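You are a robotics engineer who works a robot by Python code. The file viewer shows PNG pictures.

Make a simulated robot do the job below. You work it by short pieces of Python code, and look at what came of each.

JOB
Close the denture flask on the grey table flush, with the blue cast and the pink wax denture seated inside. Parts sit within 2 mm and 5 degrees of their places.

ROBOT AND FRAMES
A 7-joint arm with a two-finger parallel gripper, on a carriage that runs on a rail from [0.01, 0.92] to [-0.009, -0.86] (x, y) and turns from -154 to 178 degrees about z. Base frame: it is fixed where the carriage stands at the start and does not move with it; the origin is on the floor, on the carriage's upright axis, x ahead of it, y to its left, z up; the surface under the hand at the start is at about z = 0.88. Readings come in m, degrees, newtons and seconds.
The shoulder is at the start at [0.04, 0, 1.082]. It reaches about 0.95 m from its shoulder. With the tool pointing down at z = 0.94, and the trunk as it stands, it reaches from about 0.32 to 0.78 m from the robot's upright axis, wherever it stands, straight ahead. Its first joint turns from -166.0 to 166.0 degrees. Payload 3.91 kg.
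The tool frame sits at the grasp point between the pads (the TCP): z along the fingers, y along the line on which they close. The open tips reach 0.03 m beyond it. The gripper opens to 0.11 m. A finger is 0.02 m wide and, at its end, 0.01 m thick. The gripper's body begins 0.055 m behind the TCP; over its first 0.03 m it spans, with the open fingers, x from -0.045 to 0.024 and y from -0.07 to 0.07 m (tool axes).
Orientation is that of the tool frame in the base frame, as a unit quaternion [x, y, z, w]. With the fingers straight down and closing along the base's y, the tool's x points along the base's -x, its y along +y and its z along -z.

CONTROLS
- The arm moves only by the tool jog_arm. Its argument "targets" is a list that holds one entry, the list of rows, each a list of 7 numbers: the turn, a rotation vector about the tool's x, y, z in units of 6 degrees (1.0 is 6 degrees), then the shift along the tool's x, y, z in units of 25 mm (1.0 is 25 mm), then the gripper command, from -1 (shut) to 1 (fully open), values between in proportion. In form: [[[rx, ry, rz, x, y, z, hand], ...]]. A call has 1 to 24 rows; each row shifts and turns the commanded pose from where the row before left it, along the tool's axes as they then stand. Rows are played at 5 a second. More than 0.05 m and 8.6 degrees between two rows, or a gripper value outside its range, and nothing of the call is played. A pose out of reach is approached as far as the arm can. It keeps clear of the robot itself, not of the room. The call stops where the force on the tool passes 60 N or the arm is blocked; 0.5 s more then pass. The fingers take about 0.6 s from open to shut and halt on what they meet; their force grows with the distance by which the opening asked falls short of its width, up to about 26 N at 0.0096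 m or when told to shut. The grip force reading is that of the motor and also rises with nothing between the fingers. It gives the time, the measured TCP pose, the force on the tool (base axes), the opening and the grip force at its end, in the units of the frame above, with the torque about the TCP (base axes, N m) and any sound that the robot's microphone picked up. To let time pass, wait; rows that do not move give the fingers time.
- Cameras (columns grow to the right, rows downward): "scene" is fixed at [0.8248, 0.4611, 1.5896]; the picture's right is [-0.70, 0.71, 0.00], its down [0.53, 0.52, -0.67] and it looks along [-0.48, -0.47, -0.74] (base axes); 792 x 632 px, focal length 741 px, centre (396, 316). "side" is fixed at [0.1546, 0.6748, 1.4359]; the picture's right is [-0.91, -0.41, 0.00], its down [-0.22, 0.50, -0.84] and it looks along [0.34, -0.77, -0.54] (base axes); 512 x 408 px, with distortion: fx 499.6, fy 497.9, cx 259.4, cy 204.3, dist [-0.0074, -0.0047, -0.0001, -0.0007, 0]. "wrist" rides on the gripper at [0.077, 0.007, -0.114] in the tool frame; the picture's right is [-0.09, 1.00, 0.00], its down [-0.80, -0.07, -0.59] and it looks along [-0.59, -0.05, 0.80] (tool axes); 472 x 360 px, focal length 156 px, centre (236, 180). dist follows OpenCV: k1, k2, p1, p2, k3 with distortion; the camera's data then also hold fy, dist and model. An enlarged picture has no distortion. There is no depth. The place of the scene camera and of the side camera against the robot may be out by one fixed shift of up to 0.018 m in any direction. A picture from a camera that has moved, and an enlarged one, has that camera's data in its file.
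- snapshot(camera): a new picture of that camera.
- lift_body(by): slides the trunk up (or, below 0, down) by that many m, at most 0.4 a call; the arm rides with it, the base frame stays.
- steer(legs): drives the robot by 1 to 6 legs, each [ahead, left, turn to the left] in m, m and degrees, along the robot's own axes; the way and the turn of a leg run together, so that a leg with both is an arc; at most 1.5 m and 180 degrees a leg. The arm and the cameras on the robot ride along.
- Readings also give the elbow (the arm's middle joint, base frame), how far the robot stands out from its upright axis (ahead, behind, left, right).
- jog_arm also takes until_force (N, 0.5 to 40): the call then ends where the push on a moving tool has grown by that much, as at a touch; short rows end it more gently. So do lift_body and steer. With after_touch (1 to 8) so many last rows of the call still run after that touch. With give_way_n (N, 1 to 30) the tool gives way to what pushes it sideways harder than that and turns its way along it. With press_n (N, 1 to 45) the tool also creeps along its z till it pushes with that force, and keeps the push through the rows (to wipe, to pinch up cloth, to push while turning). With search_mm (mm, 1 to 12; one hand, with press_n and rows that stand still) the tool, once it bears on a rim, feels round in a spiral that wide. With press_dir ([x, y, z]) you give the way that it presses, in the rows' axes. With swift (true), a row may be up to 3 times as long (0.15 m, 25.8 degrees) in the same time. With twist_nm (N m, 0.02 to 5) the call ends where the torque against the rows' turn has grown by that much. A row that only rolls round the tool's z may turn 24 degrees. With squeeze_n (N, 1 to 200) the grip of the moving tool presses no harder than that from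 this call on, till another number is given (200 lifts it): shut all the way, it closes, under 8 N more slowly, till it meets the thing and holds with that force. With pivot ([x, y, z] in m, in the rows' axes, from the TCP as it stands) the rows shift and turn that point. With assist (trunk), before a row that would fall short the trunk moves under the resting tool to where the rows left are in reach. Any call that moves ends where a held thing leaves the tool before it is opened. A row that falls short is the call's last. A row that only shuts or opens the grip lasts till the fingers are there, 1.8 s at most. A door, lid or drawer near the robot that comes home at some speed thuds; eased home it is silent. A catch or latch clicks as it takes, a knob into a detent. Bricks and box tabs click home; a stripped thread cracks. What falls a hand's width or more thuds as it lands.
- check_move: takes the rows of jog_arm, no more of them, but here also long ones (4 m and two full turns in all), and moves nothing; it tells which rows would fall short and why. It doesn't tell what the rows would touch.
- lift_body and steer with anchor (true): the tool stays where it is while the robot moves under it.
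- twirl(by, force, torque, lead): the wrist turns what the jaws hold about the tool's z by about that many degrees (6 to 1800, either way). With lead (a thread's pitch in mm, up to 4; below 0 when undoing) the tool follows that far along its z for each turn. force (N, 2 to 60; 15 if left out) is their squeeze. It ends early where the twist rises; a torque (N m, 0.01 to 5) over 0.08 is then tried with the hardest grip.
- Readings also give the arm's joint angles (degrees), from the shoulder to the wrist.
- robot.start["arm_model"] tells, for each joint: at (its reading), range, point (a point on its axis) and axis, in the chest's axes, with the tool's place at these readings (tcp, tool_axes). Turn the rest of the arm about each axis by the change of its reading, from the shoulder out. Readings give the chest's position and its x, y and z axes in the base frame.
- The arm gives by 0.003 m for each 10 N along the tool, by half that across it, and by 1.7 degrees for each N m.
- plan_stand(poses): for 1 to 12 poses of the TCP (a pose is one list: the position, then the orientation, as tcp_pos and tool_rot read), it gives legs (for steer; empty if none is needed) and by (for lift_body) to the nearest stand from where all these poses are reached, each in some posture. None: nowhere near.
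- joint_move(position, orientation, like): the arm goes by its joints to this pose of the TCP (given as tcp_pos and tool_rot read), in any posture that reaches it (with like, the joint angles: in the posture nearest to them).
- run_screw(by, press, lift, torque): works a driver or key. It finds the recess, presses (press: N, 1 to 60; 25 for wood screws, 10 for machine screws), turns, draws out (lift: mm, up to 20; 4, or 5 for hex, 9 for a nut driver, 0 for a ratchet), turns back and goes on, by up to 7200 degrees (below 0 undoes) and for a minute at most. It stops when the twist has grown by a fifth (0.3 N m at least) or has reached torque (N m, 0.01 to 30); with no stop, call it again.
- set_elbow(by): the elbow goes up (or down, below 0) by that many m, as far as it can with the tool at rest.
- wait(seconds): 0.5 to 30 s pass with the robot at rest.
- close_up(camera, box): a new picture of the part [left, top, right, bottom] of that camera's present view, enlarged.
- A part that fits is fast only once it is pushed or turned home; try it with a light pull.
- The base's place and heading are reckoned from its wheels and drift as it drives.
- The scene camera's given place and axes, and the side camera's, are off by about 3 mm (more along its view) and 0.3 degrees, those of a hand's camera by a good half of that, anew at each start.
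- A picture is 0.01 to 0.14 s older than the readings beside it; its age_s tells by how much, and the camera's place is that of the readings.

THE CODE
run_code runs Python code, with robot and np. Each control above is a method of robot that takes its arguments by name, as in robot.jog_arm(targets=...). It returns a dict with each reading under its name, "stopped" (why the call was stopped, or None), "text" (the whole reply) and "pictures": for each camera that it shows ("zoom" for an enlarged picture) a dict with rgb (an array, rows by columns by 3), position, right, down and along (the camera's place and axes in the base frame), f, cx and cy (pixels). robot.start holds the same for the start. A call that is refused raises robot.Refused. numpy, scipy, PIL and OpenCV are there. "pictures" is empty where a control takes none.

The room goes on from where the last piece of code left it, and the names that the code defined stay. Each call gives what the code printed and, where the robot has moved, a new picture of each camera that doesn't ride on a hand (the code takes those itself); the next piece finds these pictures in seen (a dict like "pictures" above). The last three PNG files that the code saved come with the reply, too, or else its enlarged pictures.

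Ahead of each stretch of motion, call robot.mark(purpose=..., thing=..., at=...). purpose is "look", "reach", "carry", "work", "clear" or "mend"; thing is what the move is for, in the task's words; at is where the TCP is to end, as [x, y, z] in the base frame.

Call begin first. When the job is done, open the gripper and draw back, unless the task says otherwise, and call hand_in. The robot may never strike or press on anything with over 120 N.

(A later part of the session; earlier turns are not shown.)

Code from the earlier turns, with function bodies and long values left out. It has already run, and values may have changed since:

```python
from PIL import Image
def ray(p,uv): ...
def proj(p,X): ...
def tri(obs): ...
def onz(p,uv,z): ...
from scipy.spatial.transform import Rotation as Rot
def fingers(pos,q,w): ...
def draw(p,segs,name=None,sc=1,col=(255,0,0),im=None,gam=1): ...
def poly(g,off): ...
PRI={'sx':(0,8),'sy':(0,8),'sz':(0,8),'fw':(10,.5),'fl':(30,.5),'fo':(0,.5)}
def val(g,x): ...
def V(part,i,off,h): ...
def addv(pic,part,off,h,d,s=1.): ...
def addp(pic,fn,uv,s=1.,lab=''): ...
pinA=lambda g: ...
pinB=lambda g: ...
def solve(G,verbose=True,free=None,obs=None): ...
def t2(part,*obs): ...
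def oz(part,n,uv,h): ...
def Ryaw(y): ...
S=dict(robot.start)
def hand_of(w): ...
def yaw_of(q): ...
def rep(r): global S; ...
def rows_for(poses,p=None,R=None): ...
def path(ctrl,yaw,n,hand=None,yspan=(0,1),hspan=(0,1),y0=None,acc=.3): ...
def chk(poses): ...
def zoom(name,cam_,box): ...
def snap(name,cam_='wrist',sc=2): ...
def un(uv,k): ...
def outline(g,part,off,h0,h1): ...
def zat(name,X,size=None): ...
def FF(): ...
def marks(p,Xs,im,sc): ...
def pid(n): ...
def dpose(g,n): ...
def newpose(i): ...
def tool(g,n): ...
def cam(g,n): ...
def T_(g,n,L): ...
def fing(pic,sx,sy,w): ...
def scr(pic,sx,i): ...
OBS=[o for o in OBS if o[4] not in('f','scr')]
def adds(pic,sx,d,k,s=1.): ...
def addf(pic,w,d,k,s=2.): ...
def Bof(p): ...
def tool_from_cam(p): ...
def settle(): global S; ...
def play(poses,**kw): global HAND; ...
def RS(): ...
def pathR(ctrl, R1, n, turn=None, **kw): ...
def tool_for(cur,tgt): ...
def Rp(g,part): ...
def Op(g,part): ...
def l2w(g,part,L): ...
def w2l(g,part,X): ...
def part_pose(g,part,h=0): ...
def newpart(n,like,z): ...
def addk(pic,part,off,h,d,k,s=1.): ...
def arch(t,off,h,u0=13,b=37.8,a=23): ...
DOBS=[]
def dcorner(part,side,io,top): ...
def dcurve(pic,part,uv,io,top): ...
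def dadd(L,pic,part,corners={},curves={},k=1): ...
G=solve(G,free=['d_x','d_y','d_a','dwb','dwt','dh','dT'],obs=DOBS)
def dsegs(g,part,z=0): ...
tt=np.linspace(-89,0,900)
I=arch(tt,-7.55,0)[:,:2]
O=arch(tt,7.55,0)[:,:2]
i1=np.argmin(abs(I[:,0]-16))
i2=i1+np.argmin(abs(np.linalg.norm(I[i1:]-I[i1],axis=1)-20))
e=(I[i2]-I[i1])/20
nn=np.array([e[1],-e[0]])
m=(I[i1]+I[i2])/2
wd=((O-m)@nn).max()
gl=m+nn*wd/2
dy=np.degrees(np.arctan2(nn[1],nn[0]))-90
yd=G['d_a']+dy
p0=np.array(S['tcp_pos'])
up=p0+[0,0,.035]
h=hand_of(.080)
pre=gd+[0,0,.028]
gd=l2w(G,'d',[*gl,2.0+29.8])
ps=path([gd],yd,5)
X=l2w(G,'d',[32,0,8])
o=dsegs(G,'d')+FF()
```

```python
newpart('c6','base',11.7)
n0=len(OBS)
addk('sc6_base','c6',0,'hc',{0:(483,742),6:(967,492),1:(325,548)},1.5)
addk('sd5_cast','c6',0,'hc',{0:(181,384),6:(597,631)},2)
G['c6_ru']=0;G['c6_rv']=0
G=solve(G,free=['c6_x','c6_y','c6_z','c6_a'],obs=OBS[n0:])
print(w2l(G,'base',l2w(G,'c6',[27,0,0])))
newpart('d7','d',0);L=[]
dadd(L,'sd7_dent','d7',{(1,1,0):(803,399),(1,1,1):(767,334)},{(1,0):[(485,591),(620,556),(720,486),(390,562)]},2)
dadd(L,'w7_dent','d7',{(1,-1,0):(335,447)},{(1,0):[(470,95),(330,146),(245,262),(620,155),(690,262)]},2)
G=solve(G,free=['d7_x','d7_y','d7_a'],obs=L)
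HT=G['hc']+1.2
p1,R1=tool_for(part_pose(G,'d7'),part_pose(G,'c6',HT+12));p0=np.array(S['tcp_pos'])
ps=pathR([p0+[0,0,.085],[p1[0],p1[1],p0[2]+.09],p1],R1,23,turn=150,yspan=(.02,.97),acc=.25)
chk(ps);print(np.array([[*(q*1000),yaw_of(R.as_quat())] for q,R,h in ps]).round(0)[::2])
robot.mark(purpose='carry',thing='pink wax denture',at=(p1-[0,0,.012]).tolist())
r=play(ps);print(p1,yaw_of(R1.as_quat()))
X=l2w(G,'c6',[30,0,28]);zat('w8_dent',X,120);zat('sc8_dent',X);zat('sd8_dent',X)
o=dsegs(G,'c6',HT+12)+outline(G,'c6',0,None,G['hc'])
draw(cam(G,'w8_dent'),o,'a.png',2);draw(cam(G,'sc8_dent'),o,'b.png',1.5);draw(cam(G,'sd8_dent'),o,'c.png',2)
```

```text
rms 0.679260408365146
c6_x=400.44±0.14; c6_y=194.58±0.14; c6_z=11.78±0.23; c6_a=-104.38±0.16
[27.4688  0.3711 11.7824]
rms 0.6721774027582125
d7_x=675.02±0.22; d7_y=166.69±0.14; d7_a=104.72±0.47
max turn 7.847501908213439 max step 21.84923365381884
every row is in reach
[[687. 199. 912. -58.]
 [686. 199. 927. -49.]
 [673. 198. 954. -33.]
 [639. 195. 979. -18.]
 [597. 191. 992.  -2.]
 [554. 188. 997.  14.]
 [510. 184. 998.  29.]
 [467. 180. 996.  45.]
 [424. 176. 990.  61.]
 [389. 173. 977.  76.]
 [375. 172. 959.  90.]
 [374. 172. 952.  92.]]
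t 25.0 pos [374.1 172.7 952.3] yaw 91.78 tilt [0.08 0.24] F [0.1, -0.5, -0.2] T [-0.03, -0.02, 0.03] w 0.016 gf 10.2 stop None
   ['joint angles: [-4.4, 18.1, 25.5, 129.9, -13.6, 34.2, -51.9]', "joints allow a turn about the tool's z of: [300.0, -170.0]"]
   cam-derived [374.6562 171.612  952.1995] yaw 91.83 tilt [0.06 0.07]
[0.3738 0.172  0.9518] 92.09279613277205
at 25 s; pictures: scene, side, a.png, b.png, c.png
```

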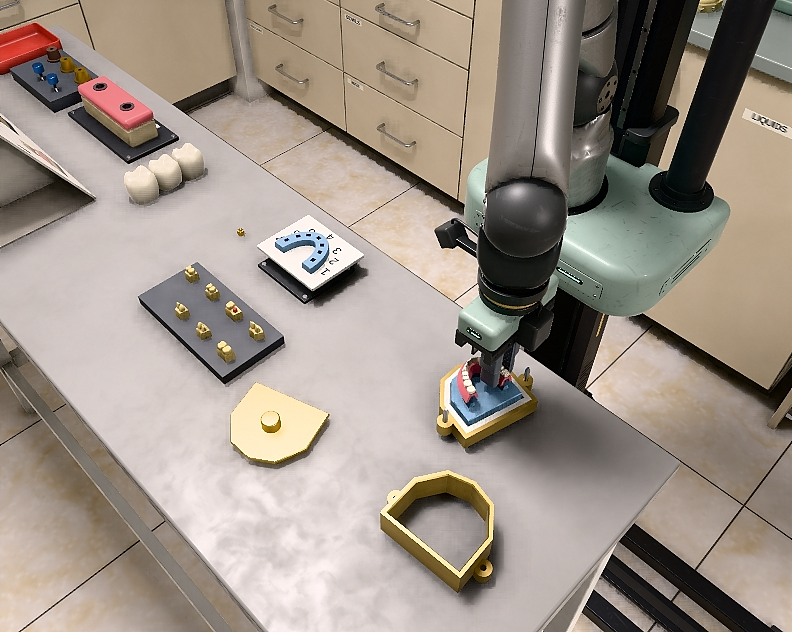

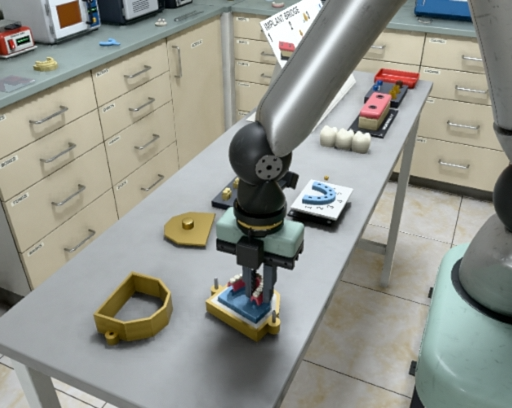

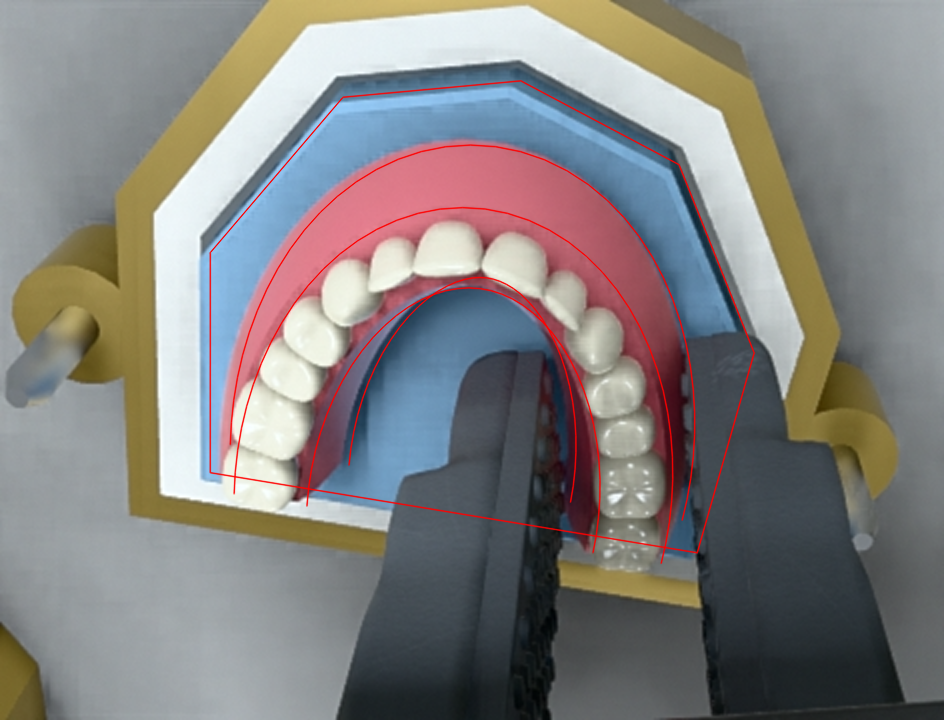

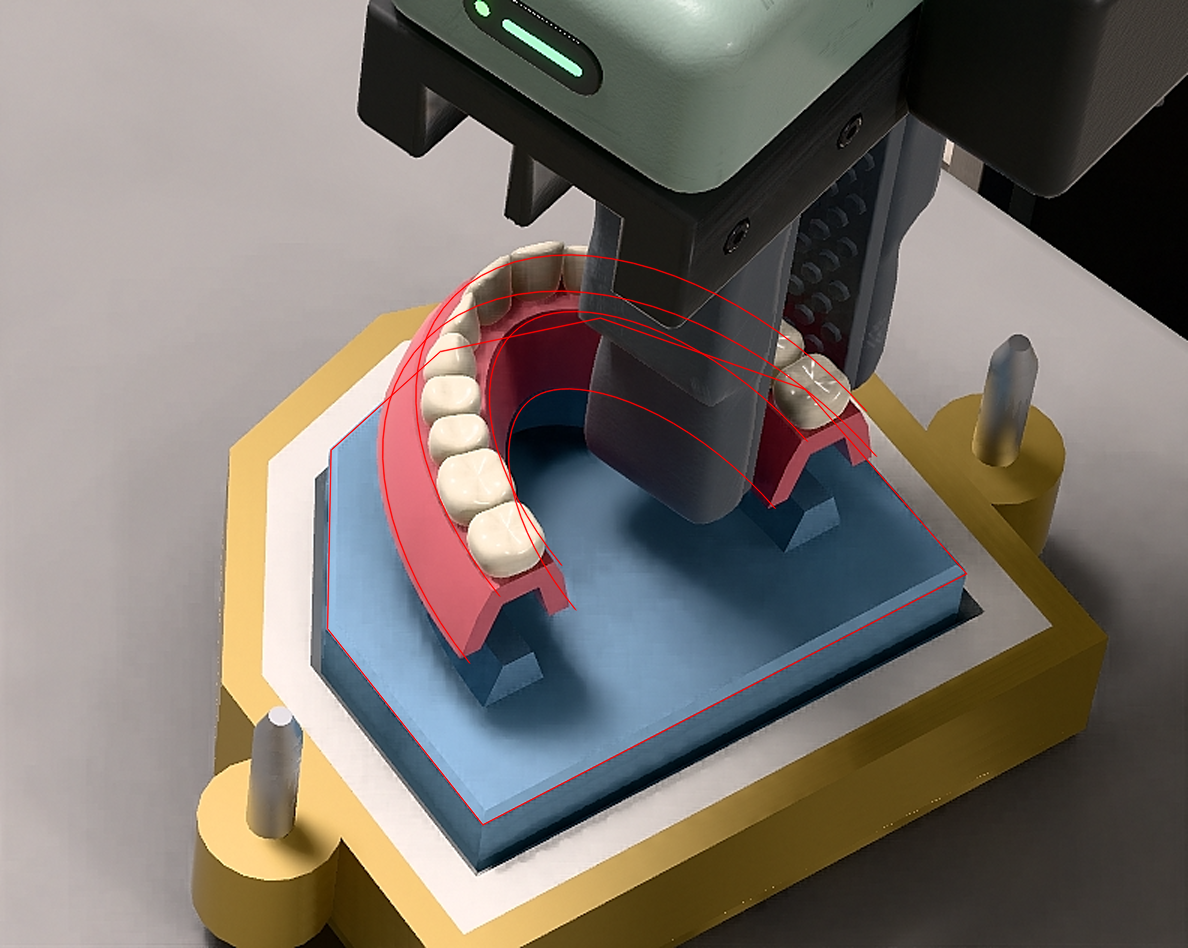

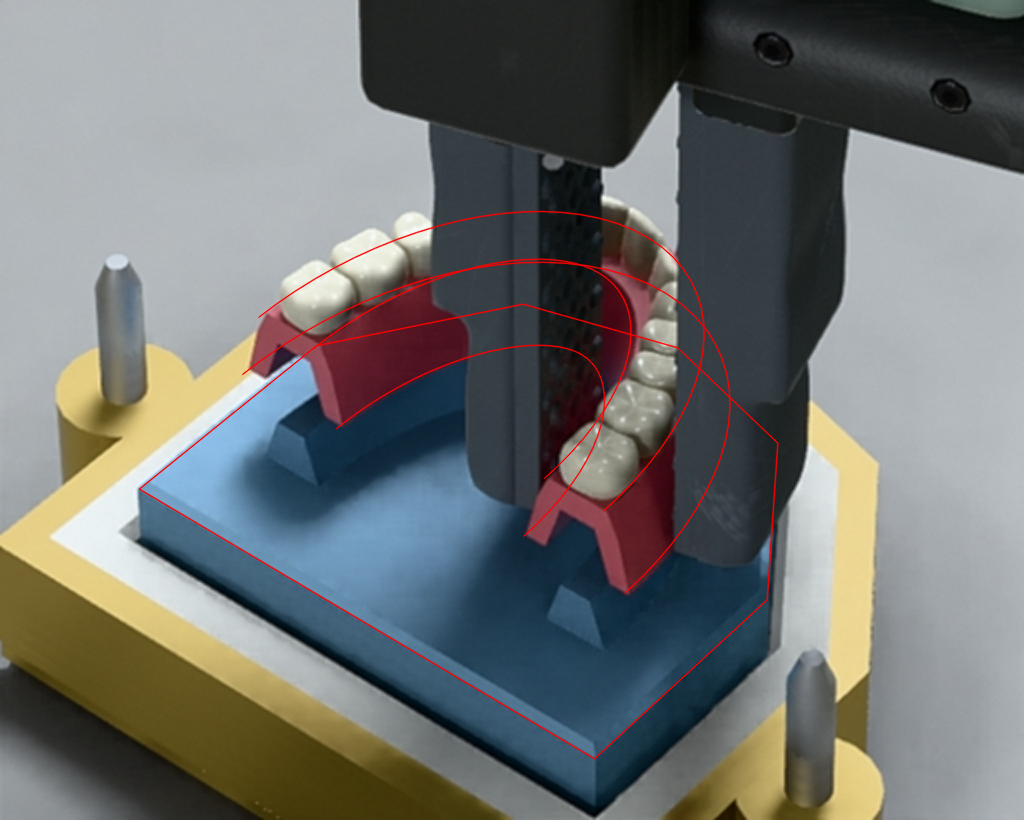

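```python
newpart('d8','c6',G['c6_z']+HT+12);newpose(8);L=[]
dadd(L,'sc8_dent','d8',{(1,1,0):(465,657),(1,-1,0):(569,607),(1,1,1):(494,591),(1,-1,1):(557,559),(-1,-1,0):(772,506),(-1,1,0):(871,456),(-1,-1,1):(804,439),(-1,1,1):(862,411)},{(-1,0):[(570,388),(525,404)]},1.5)
dadd(L,'sd8_dent','d8',{(1,1,0):(249,370),(1,-1,0):(341,426),(1,1,1):(265,314),(-1,-1,0):(526,534),(-1,1,0):(627,594),(-1,1,1):(604,510),(-1,-1,1):(547,476)},{},2)
dadd(L,'w8_dent','d8',{},{(1,0):[(460,140),(340,178),(262,283),(590,194),(660,293)]},2)
n0=len(OBS)
addk('w8_dent','base','oi','hb',{0:(161,493),1:(153,213),2:(307,26),3:(528,6),4:(721,111),5:(804,337)},2)
L+=OBS[n0:]
PRI['d8_ru']=(0,1);PRI['d8_rv']=(0,1)
G=solve(G,free=['d8_x','d8_y','d8_z','d8_a','d8_ru','d8_rv']+[f'p8_{k}{a}' for k in 'tr' for a in 'xyz'],obs=L)
off=w2l(G,'c6',l2w(G,'d8',[32,0,0]));print(off,G['d8_a']-G['c6_a'])
assert abs(off[0]-32)<2 and abs(off[1])<2
G['d8_ru']*=.5;G['d8_rv']*=.5
pa,Ra=tool_for(part_pose(G,'d8'),part_pose(G,'c6',HT+8.5));print(pa)
ps=[(pa-[0,0,d/1000],Ra,-1.) for d in (0,3,5.5,7.5,8.5,9.5,10.5,11.5)]
robot.mark(purpose='carry',thing='pink wax denture',at=(pa-[0,0,.0085]).tolist())
r=play(ps,until_force=3)
X=l2w(G,'c6',[30,0,24]);zat('w9_dent',X,120);zat('sc9_dent',X);zat('sd9_dent',X)
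o=dsegs(G,'c6',HT)+outline(G,'c6',0,None,G['hc'])
draw(cam(G,'w9_dent'),o,'a.png',2);draw(cam(G,'sc9_dent'),o,'b.png',1.5);draw(cam(G,'sd9_dent'),[],'c.png',2)
```

```text
rms 0.7547710178532427
d8_x=400.45±0.08; d8_y=193.85±0.08; d8_z=41.62±0.15; d8_a=-104.88±0.18; d8_ru=0.27±0.23; d8_rv=0.85±0.35; p8_tx=-1.29±0.16; p8_ty=-0.34±0.17; p8_tz=-0.87±0.41; p8_rx=-0.04±0.14; p8_ry=0.01±0.14; p8_rz=0.03±0.11
w8_dent (1, 0)(340, 178) [1.4374 2.0129]
[32.7019 -0.0802 29.3634] -0.4974250192887695
[0.375  0.1723 0.9491]
t 27.0 pos [373.9 171.7 941. ] yaw 92.27 tilt [-0.24 -0.09] F [0.3, 0.9, 0.6] T [0.0, 0.02, 0.0] w 0.016 gf 10.1 stop stopped in row 7: the force on the tool changed by as much as was asked; the commanded pose now lies on the row's line, as far along as the tool got
   ['joint angles: [-5.3, 19.8, 24.7, 129.9, -15.1, 33.2, -50.9]', "joints allow a turn about the tool's z of: [300.0, -170.0]", "stopped in row 7: the force on the tool changed by as much as was asked; the commanded pose now lies on the row's line, as far along as the tool got"]
   cam-derived [372.5479 171.8624 939.7205] yaw 92.34 tilt [-0.25 -0.27]
at 27 s; pictures: scene, side, a.png, b.png, c.png
```

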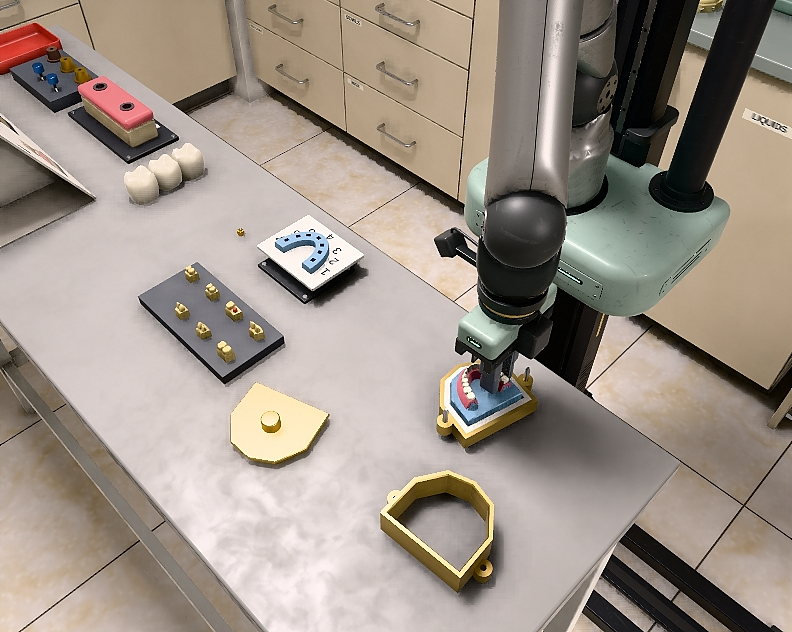

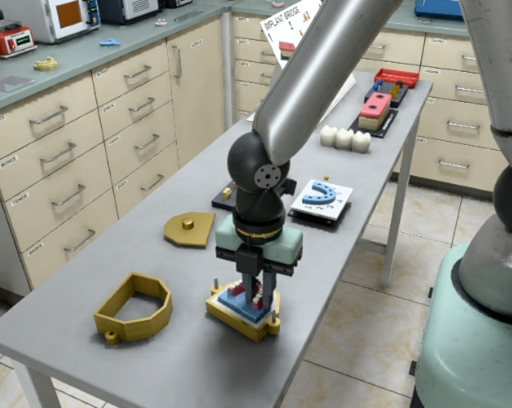

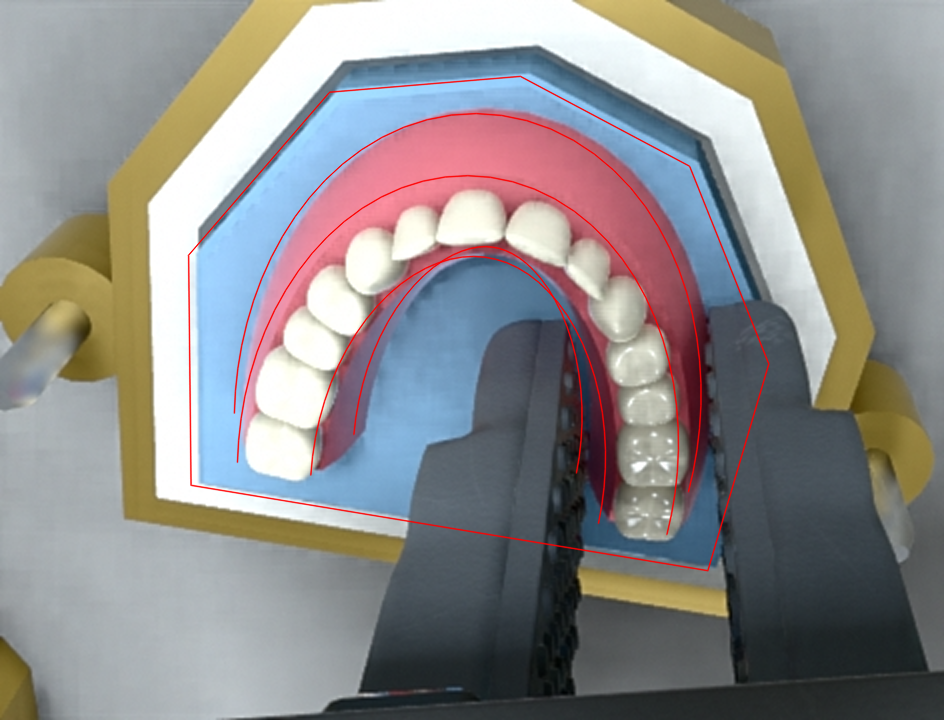

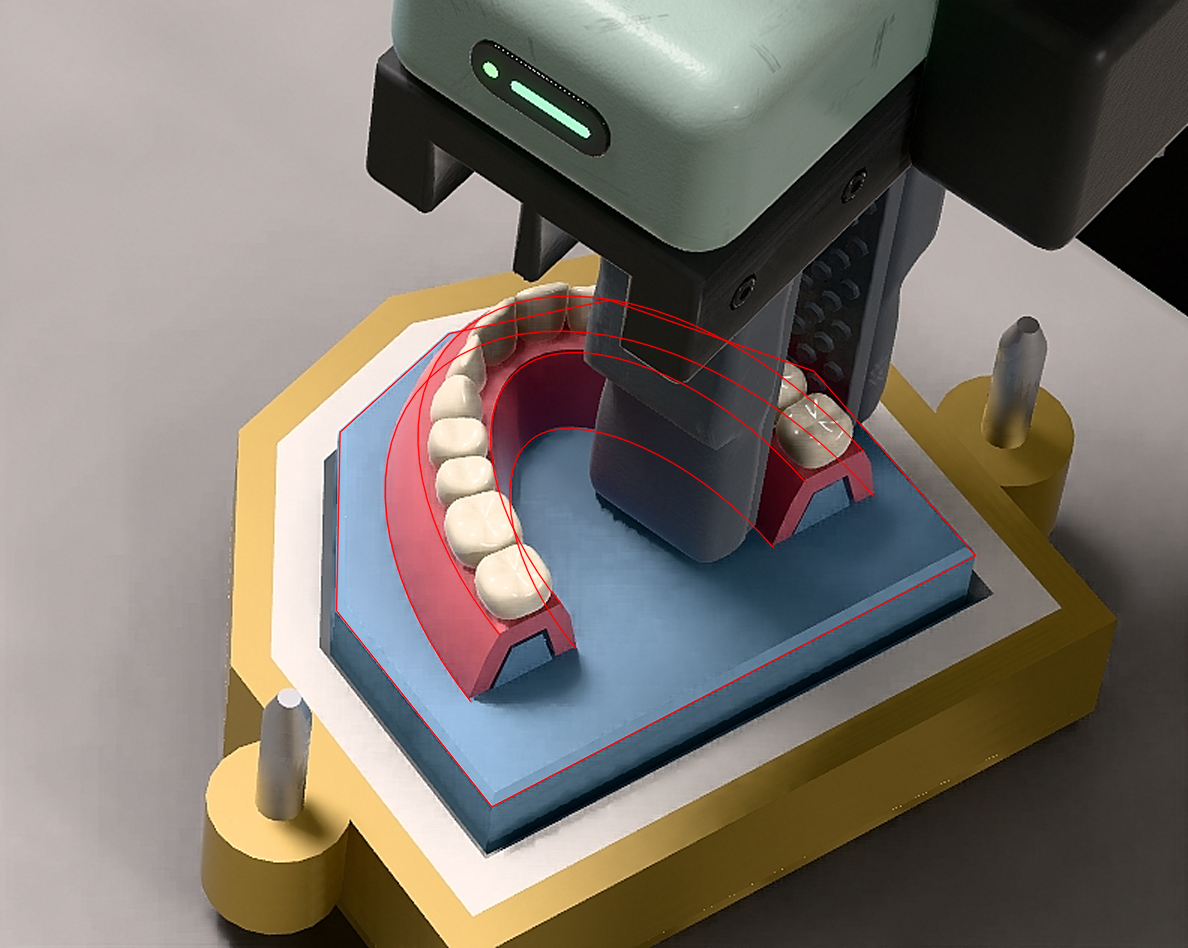

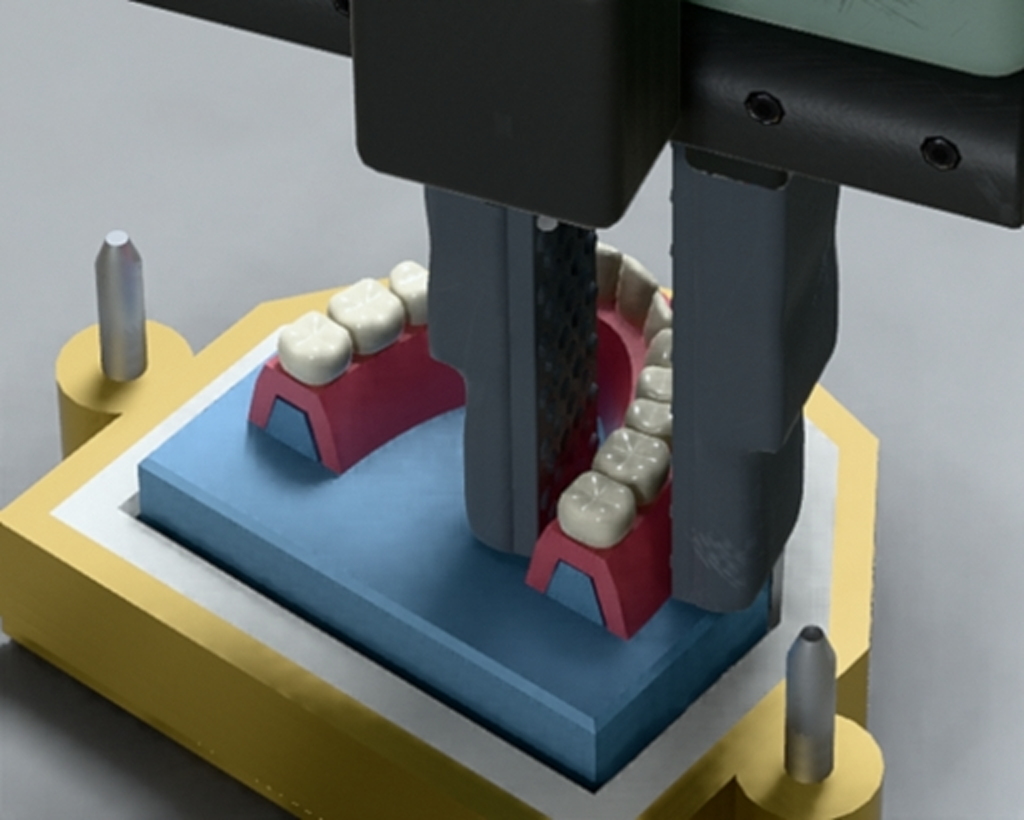

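```python
def settle():
    global S
    p=robot.snapshot(camera='wrist')['pictures']['wrist'];t,R=tool_from_cam(p)
    S=dict(S);raw=S.get('raw',(S['tcp_pos'],S['tool_rot']));S['raw']=raw
    S['tcp_pos']=(t+np.array(raw[0]))/2;Rm=Rot.from_quat([Rot.from_matrix(R).as_quat(),raw[1]]).mean();S['tool_rot']=Rm.as_quat()
    print('   mean',S['tcp_pos']*1000,'yaw %.2f'%yaw_of(S['tool_rot']),'tilt',np.round(np.degrees(Rm.as_matrix()[:2,2]),2))
settle()
p0=np.array(S['tcp_pos']);up=p0+[0,0,.028]
robot.mark(purpose='clear',thing='pink wax denture',at=up.tolist())
h=hand_of(.025);HAND=h
r=play([(p0,RS(),h)]+pathR([up],RS(),3,hand=h))
gr=l2w(G,'ring',[25,0,25+29.8]);yr=G['ring_a']-180;pre=gr+[0,0,.022]
ps=path([up+[.01,0,.025],pre+[-.01,0,.04],pre],yr,13,1.0,hspan=(.1,.75))
chk(ps)
robot.mark(purpose='reach',thing='flask ring',at=gr.tolist())
r=play(ps,squeeze_n=200);print(pre,yr)
X=l2w(G,'ring',[28,0,25]);zat('w10_ring',X,220);zat('sc10_ring',X,165);zat('sd10_ring',X,110)
o=outline(G,'ring',G['oo'],0,G['hr'])+FF()
draw(cam(G,'w10_ring'),o,'a.png',2);draw(cam(G,'sc10_ring'),o,'b.png',1.5);draw(cam(G,'sd10_ring'),o,'c.png',2)
```

```text
mean [373.224  171.7812 940.3602] yaw 92.31 tilt [-0.25 -0.18]
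t 28.4 pos [375.5 171.3 967.8] yaw 92.27 tilt [-0.24 -0.09] F [0.3, -0.8, -1.3] T [-0.02, -0.03, 0.03] w 0.0252 gf 0.0 stop None
   ['joint angles: [-3.3, 16.2, 26.6, 128.8, -11.9, 37.5, -53.8]', "joints allow a turn about the tool's z of: [300.0, -170.0]"]
   mean [375.1824 171.703  967.6429] yaw 92.24 tilt [-0.26 -0.19]
max turn 7.757562209505348 max step 22.66714322291686
every row is in reach
t 31.4 pos [542.2 246.4 956.8] yaw 3.78 tilt [ 0.12 -0.23] F [1.1, 0.9, 0.0] T [0.01, -0.01, 0.0] w 0.11 gf 0.0 stop None
   ['joint angles: [-22.4, 36.9, 5.3, 93.0, -4.4, 50.3, 25.7]', "joints allow a turn about the tool's z of: [190.0, -240.0]"]
   mean [541.6489 246.3946 957.3632] yaw 3.76 tilt [ 0.07 -0.2 ]
[0.542  0.2444 0.9561] 3.4944389470329043
at 31 s; pictures: scene, side, a.png, b.png, c.png
```

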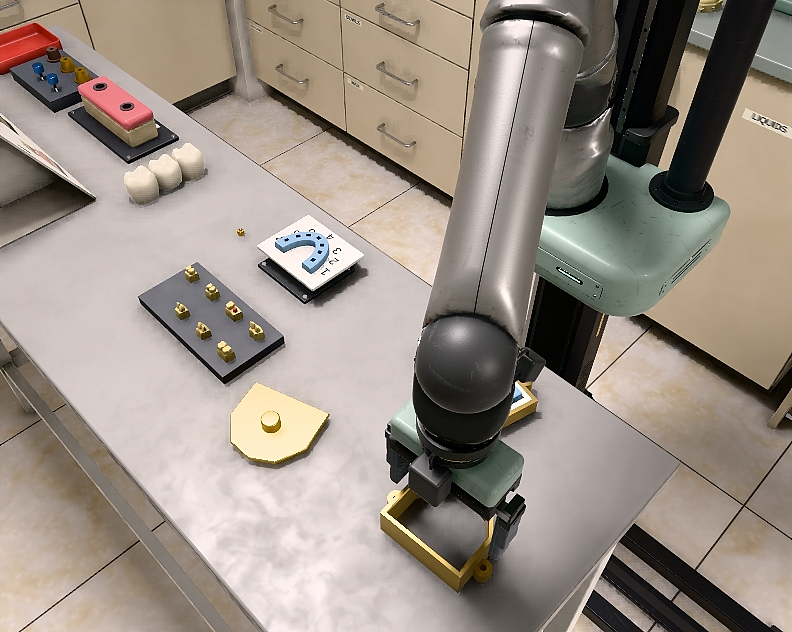

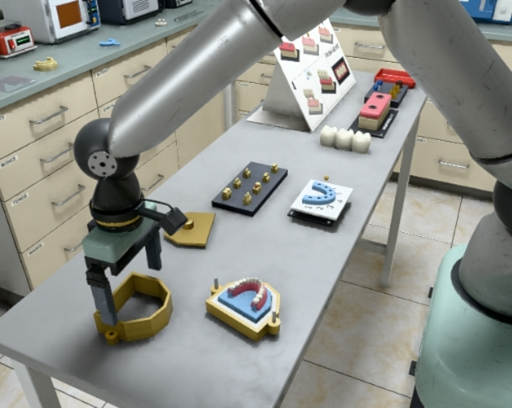

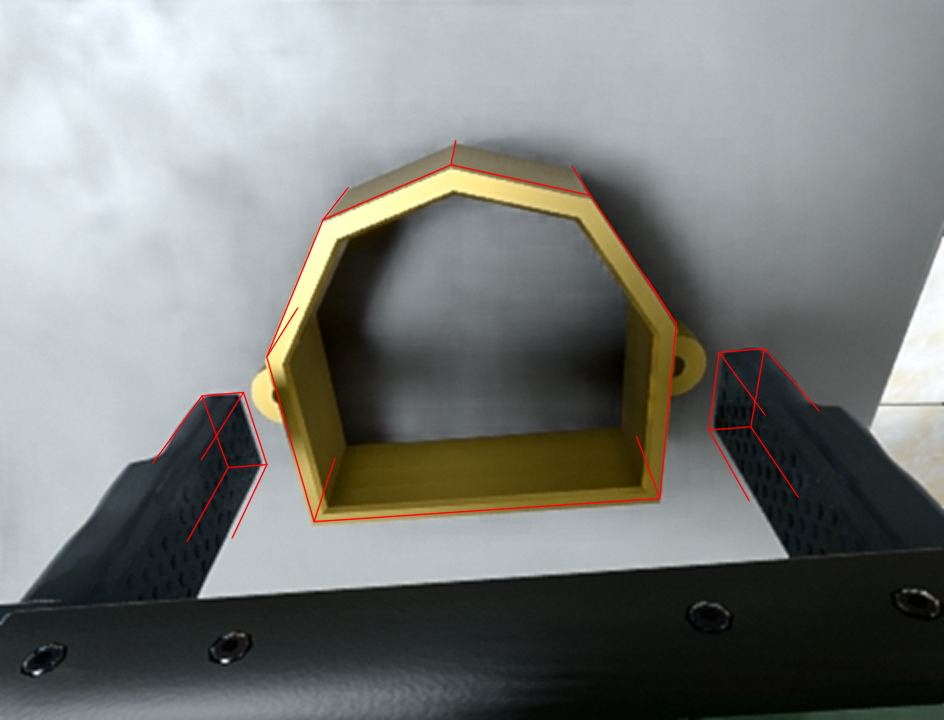

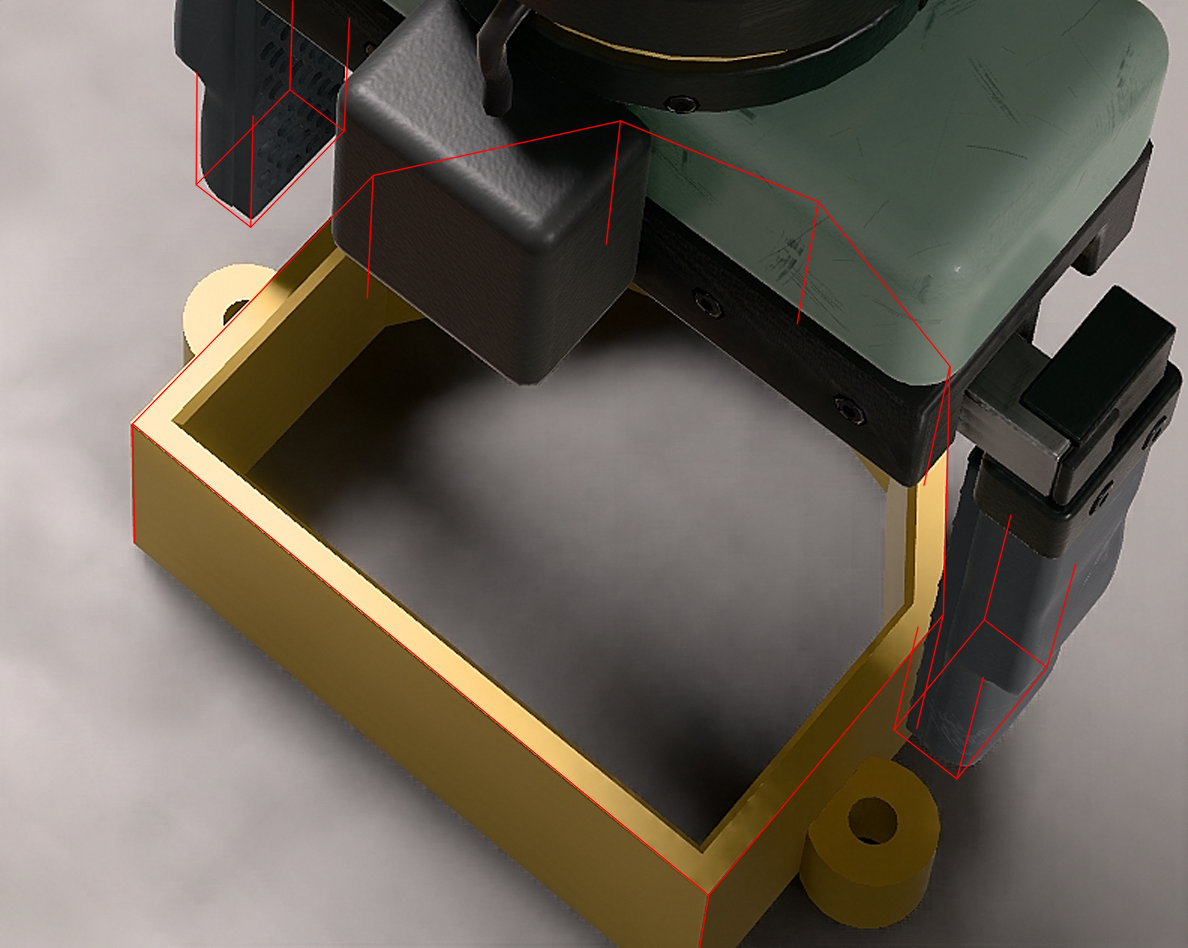

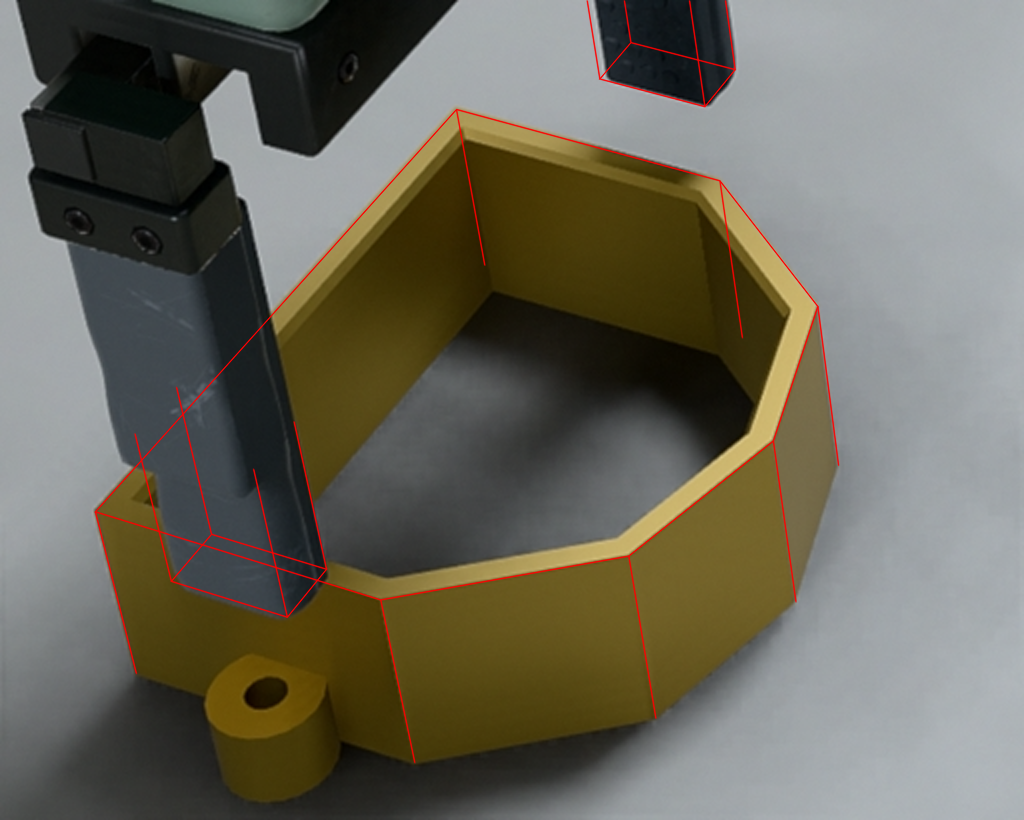

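```python
robot.mark(purpose='reach',thing='flask ring',at=gr.tolist())
ps=path([gr+[0,0,.012],gr],yr,4);ps.append((ps[-1][0],ps[-1][1],-1.))
r=play(ps);print(gr)
X=l2w(G,'ring',[28,0,25]);zat('sc11_ring',X,165);zat('sd11_ring',X,110);zat('sd11_dent',l2w(G,'c6',[30,0,24]))
o=outline(G,'ring',G['oo'],0,G['hr'])+FF()
draw(cam(G,'sd11_dent'),dsegs(G,'c6',HT),'a.png',2);draw(cam(G,'sc11_ring'),o,'b.png',1.5);draw(cam(G,'sd11_ring'),o,'c.png',2)
```

```text
t 33.5 pos [542.9 243.9 932.7] yaw 3.44 tilt [ 0.12 -0.11] F [-2.5, -1.2, 3.1] T [0.53, -0.12, 0.18] w 0.0999 gf 25.9 stop None
   ['joint angles: [-22.4, 39.0, 5.1, 93.7, -4.5, 47.5, 25.9]', "joints allow a turn about the tool's z of: [190.0, -240.0]"]
   mean [543.0674 244.1882 932.6777] yaw 3.43 tilt [ 0.08 -0.09]
[0.542  0.2444 0.9341]
at 34 s; pictures: scene, side, a.png, b.png, c.png
```

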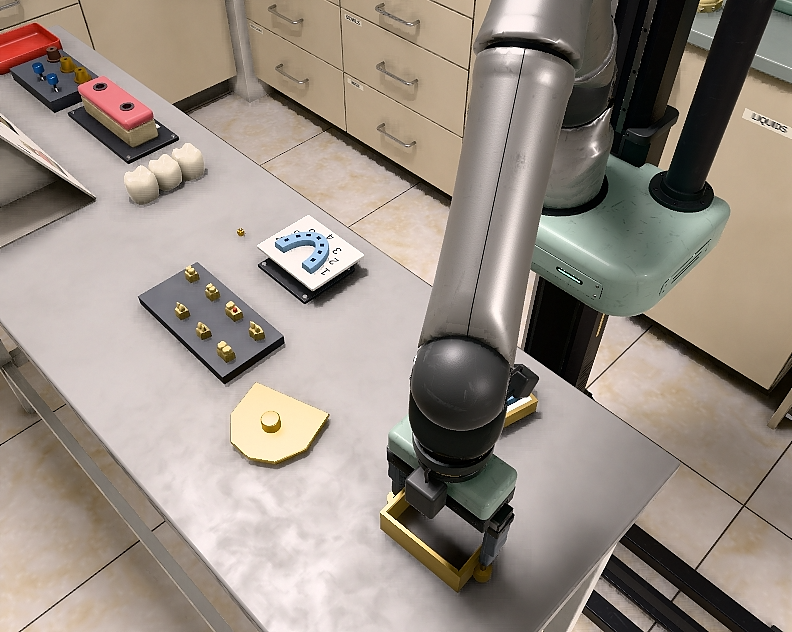

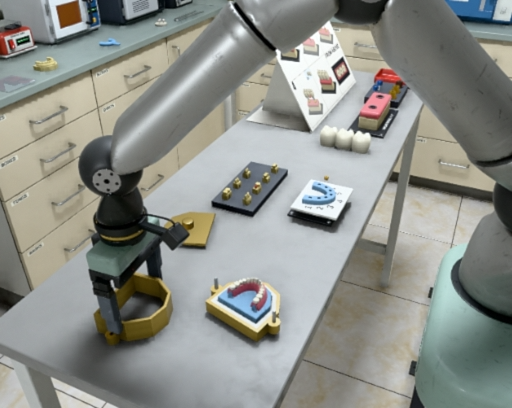

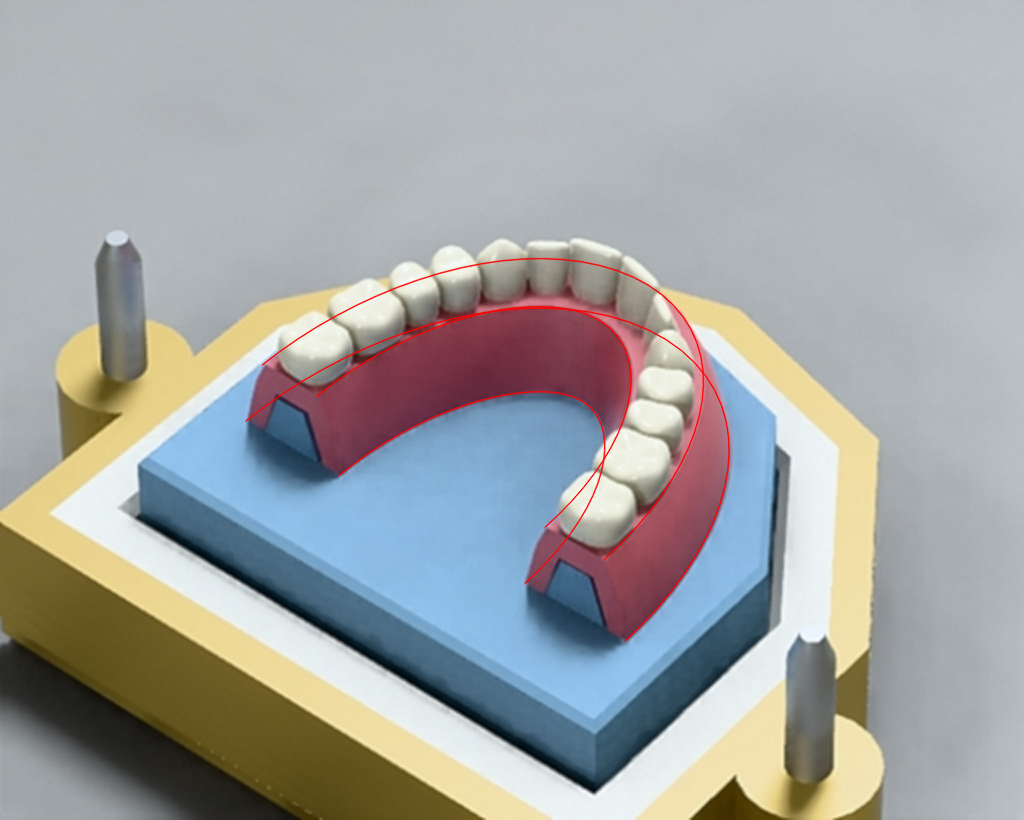

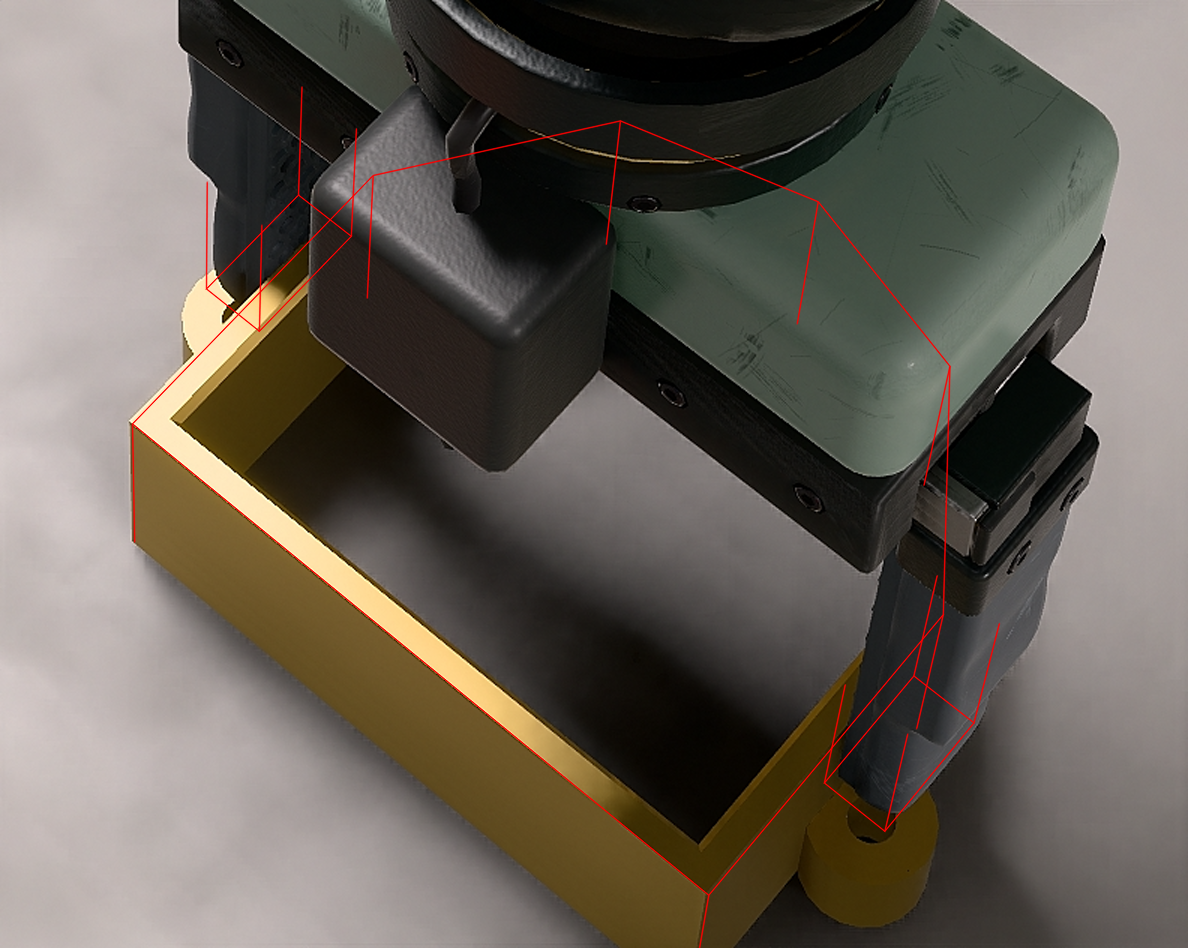

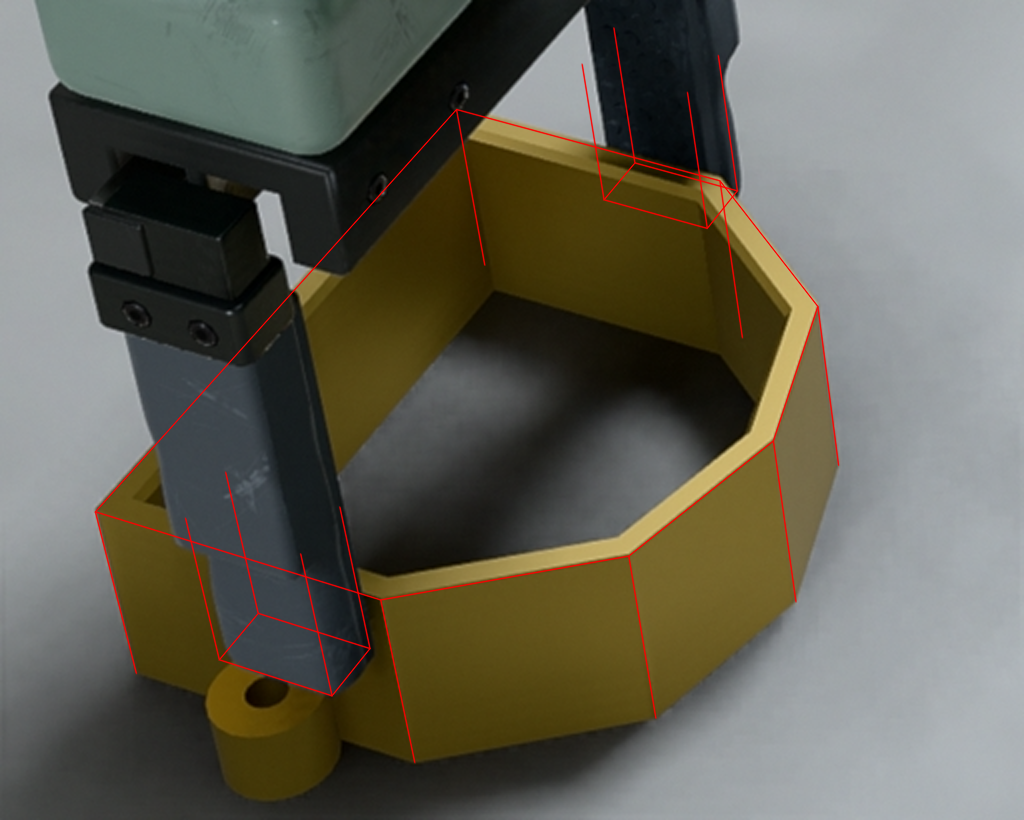

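```python
p1,R1=tool_for(part_pose(G,'ring'),part_pose(G,'base',G['hp']+5.5));p0=np.array(S['tcp_pos'])
ps=pathR([p0+[0,0,.075],[p1[0]+.04,p1[1]+.02,p0[2]+.078],[p1[0],p1[1],p0[2]+.072],p1],R1,17,yspan=(.05,.8))
chk(ps);print(np.array([[*((q-[p1[0],p1[1],p0[2]])*1000),yaw_of(R.as_quat())] for q,R,h in ps]).round(0))
robot.mark(purpose='carry',thing='flask ring',at=(p1-[0,0,.0274]).tolist())
r=play(ps);print(p1,yaw_of(R1.as_quat()))
X=l2w(G,'base',[18,0,50]);zat('w12_ring',X,220);zat('sc12_ring',X,145);zat('sd12_ring',X,100)
o=outline(G,'base',G['oo'],G['hp']+5.5,G['hp']+5.5+G['hr'])
for n,f,k in(('w12_ring','a.png',2),('sc12_ring','b.png',1.5),('sd12_ring','c.png',2)):
    p=cam(G,n);im=draw(p,[],sc=k,gam=.8);marks(p,[x for s in o for x in s]+[pinA(G),pinB(G)],im,k);Image.fromarray(im).save(f)
```

```text
max turn 6.419028877798844 max step 19.468722692994994
every row is in reach
[[149.  72.   2.   3.]
 [148.  72.   8.   6.]
 [148.  72.  17.  12.]
 [146.  71.  30.  19.]
 [141.  68.  47.  25.]
 [130.  64.  62.  32.]
 [116.  56.  72.  38.]
 [ 98.  48.  76.  44.]
 [ 81.  40.  77.  51.]
 [ 63.  31.  77.  57.]
 [ 46.  23.  77.  64.]
 [ 28.  14.  76.  70.]
 [ 13.   7.  73.  75.]
 [  4.   2.  65.  75.]
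 [  1.   0.  57.  75.]
 [  0.   0.  51.  75.]
 [  0.   0.  49.  75.]]
t 37.3 pos [394.1 172.4 981.7] yaw 75.46 tilt [-0.16  0.02] F [0.2, 0.3, -5.1] T [0.01, 0.02, 0.03] w 0.0999 gf 25.7 stop None
   ['joint angles: [-5.2, 16.0, 23.2, 125.3, -9.4, 40.4, -40.8]', "joints allow a turn about the tool's z of: [230.0, -180.0]"]
   mean [393.7343 172.1577 981.5509] yaw 75.51 tilt [-0.18  0.01]
[0.3945 0.1719 0.9817] 75.44713056171054
at 37 s; pictures: scene, side, a.png, b.png, c.png
```

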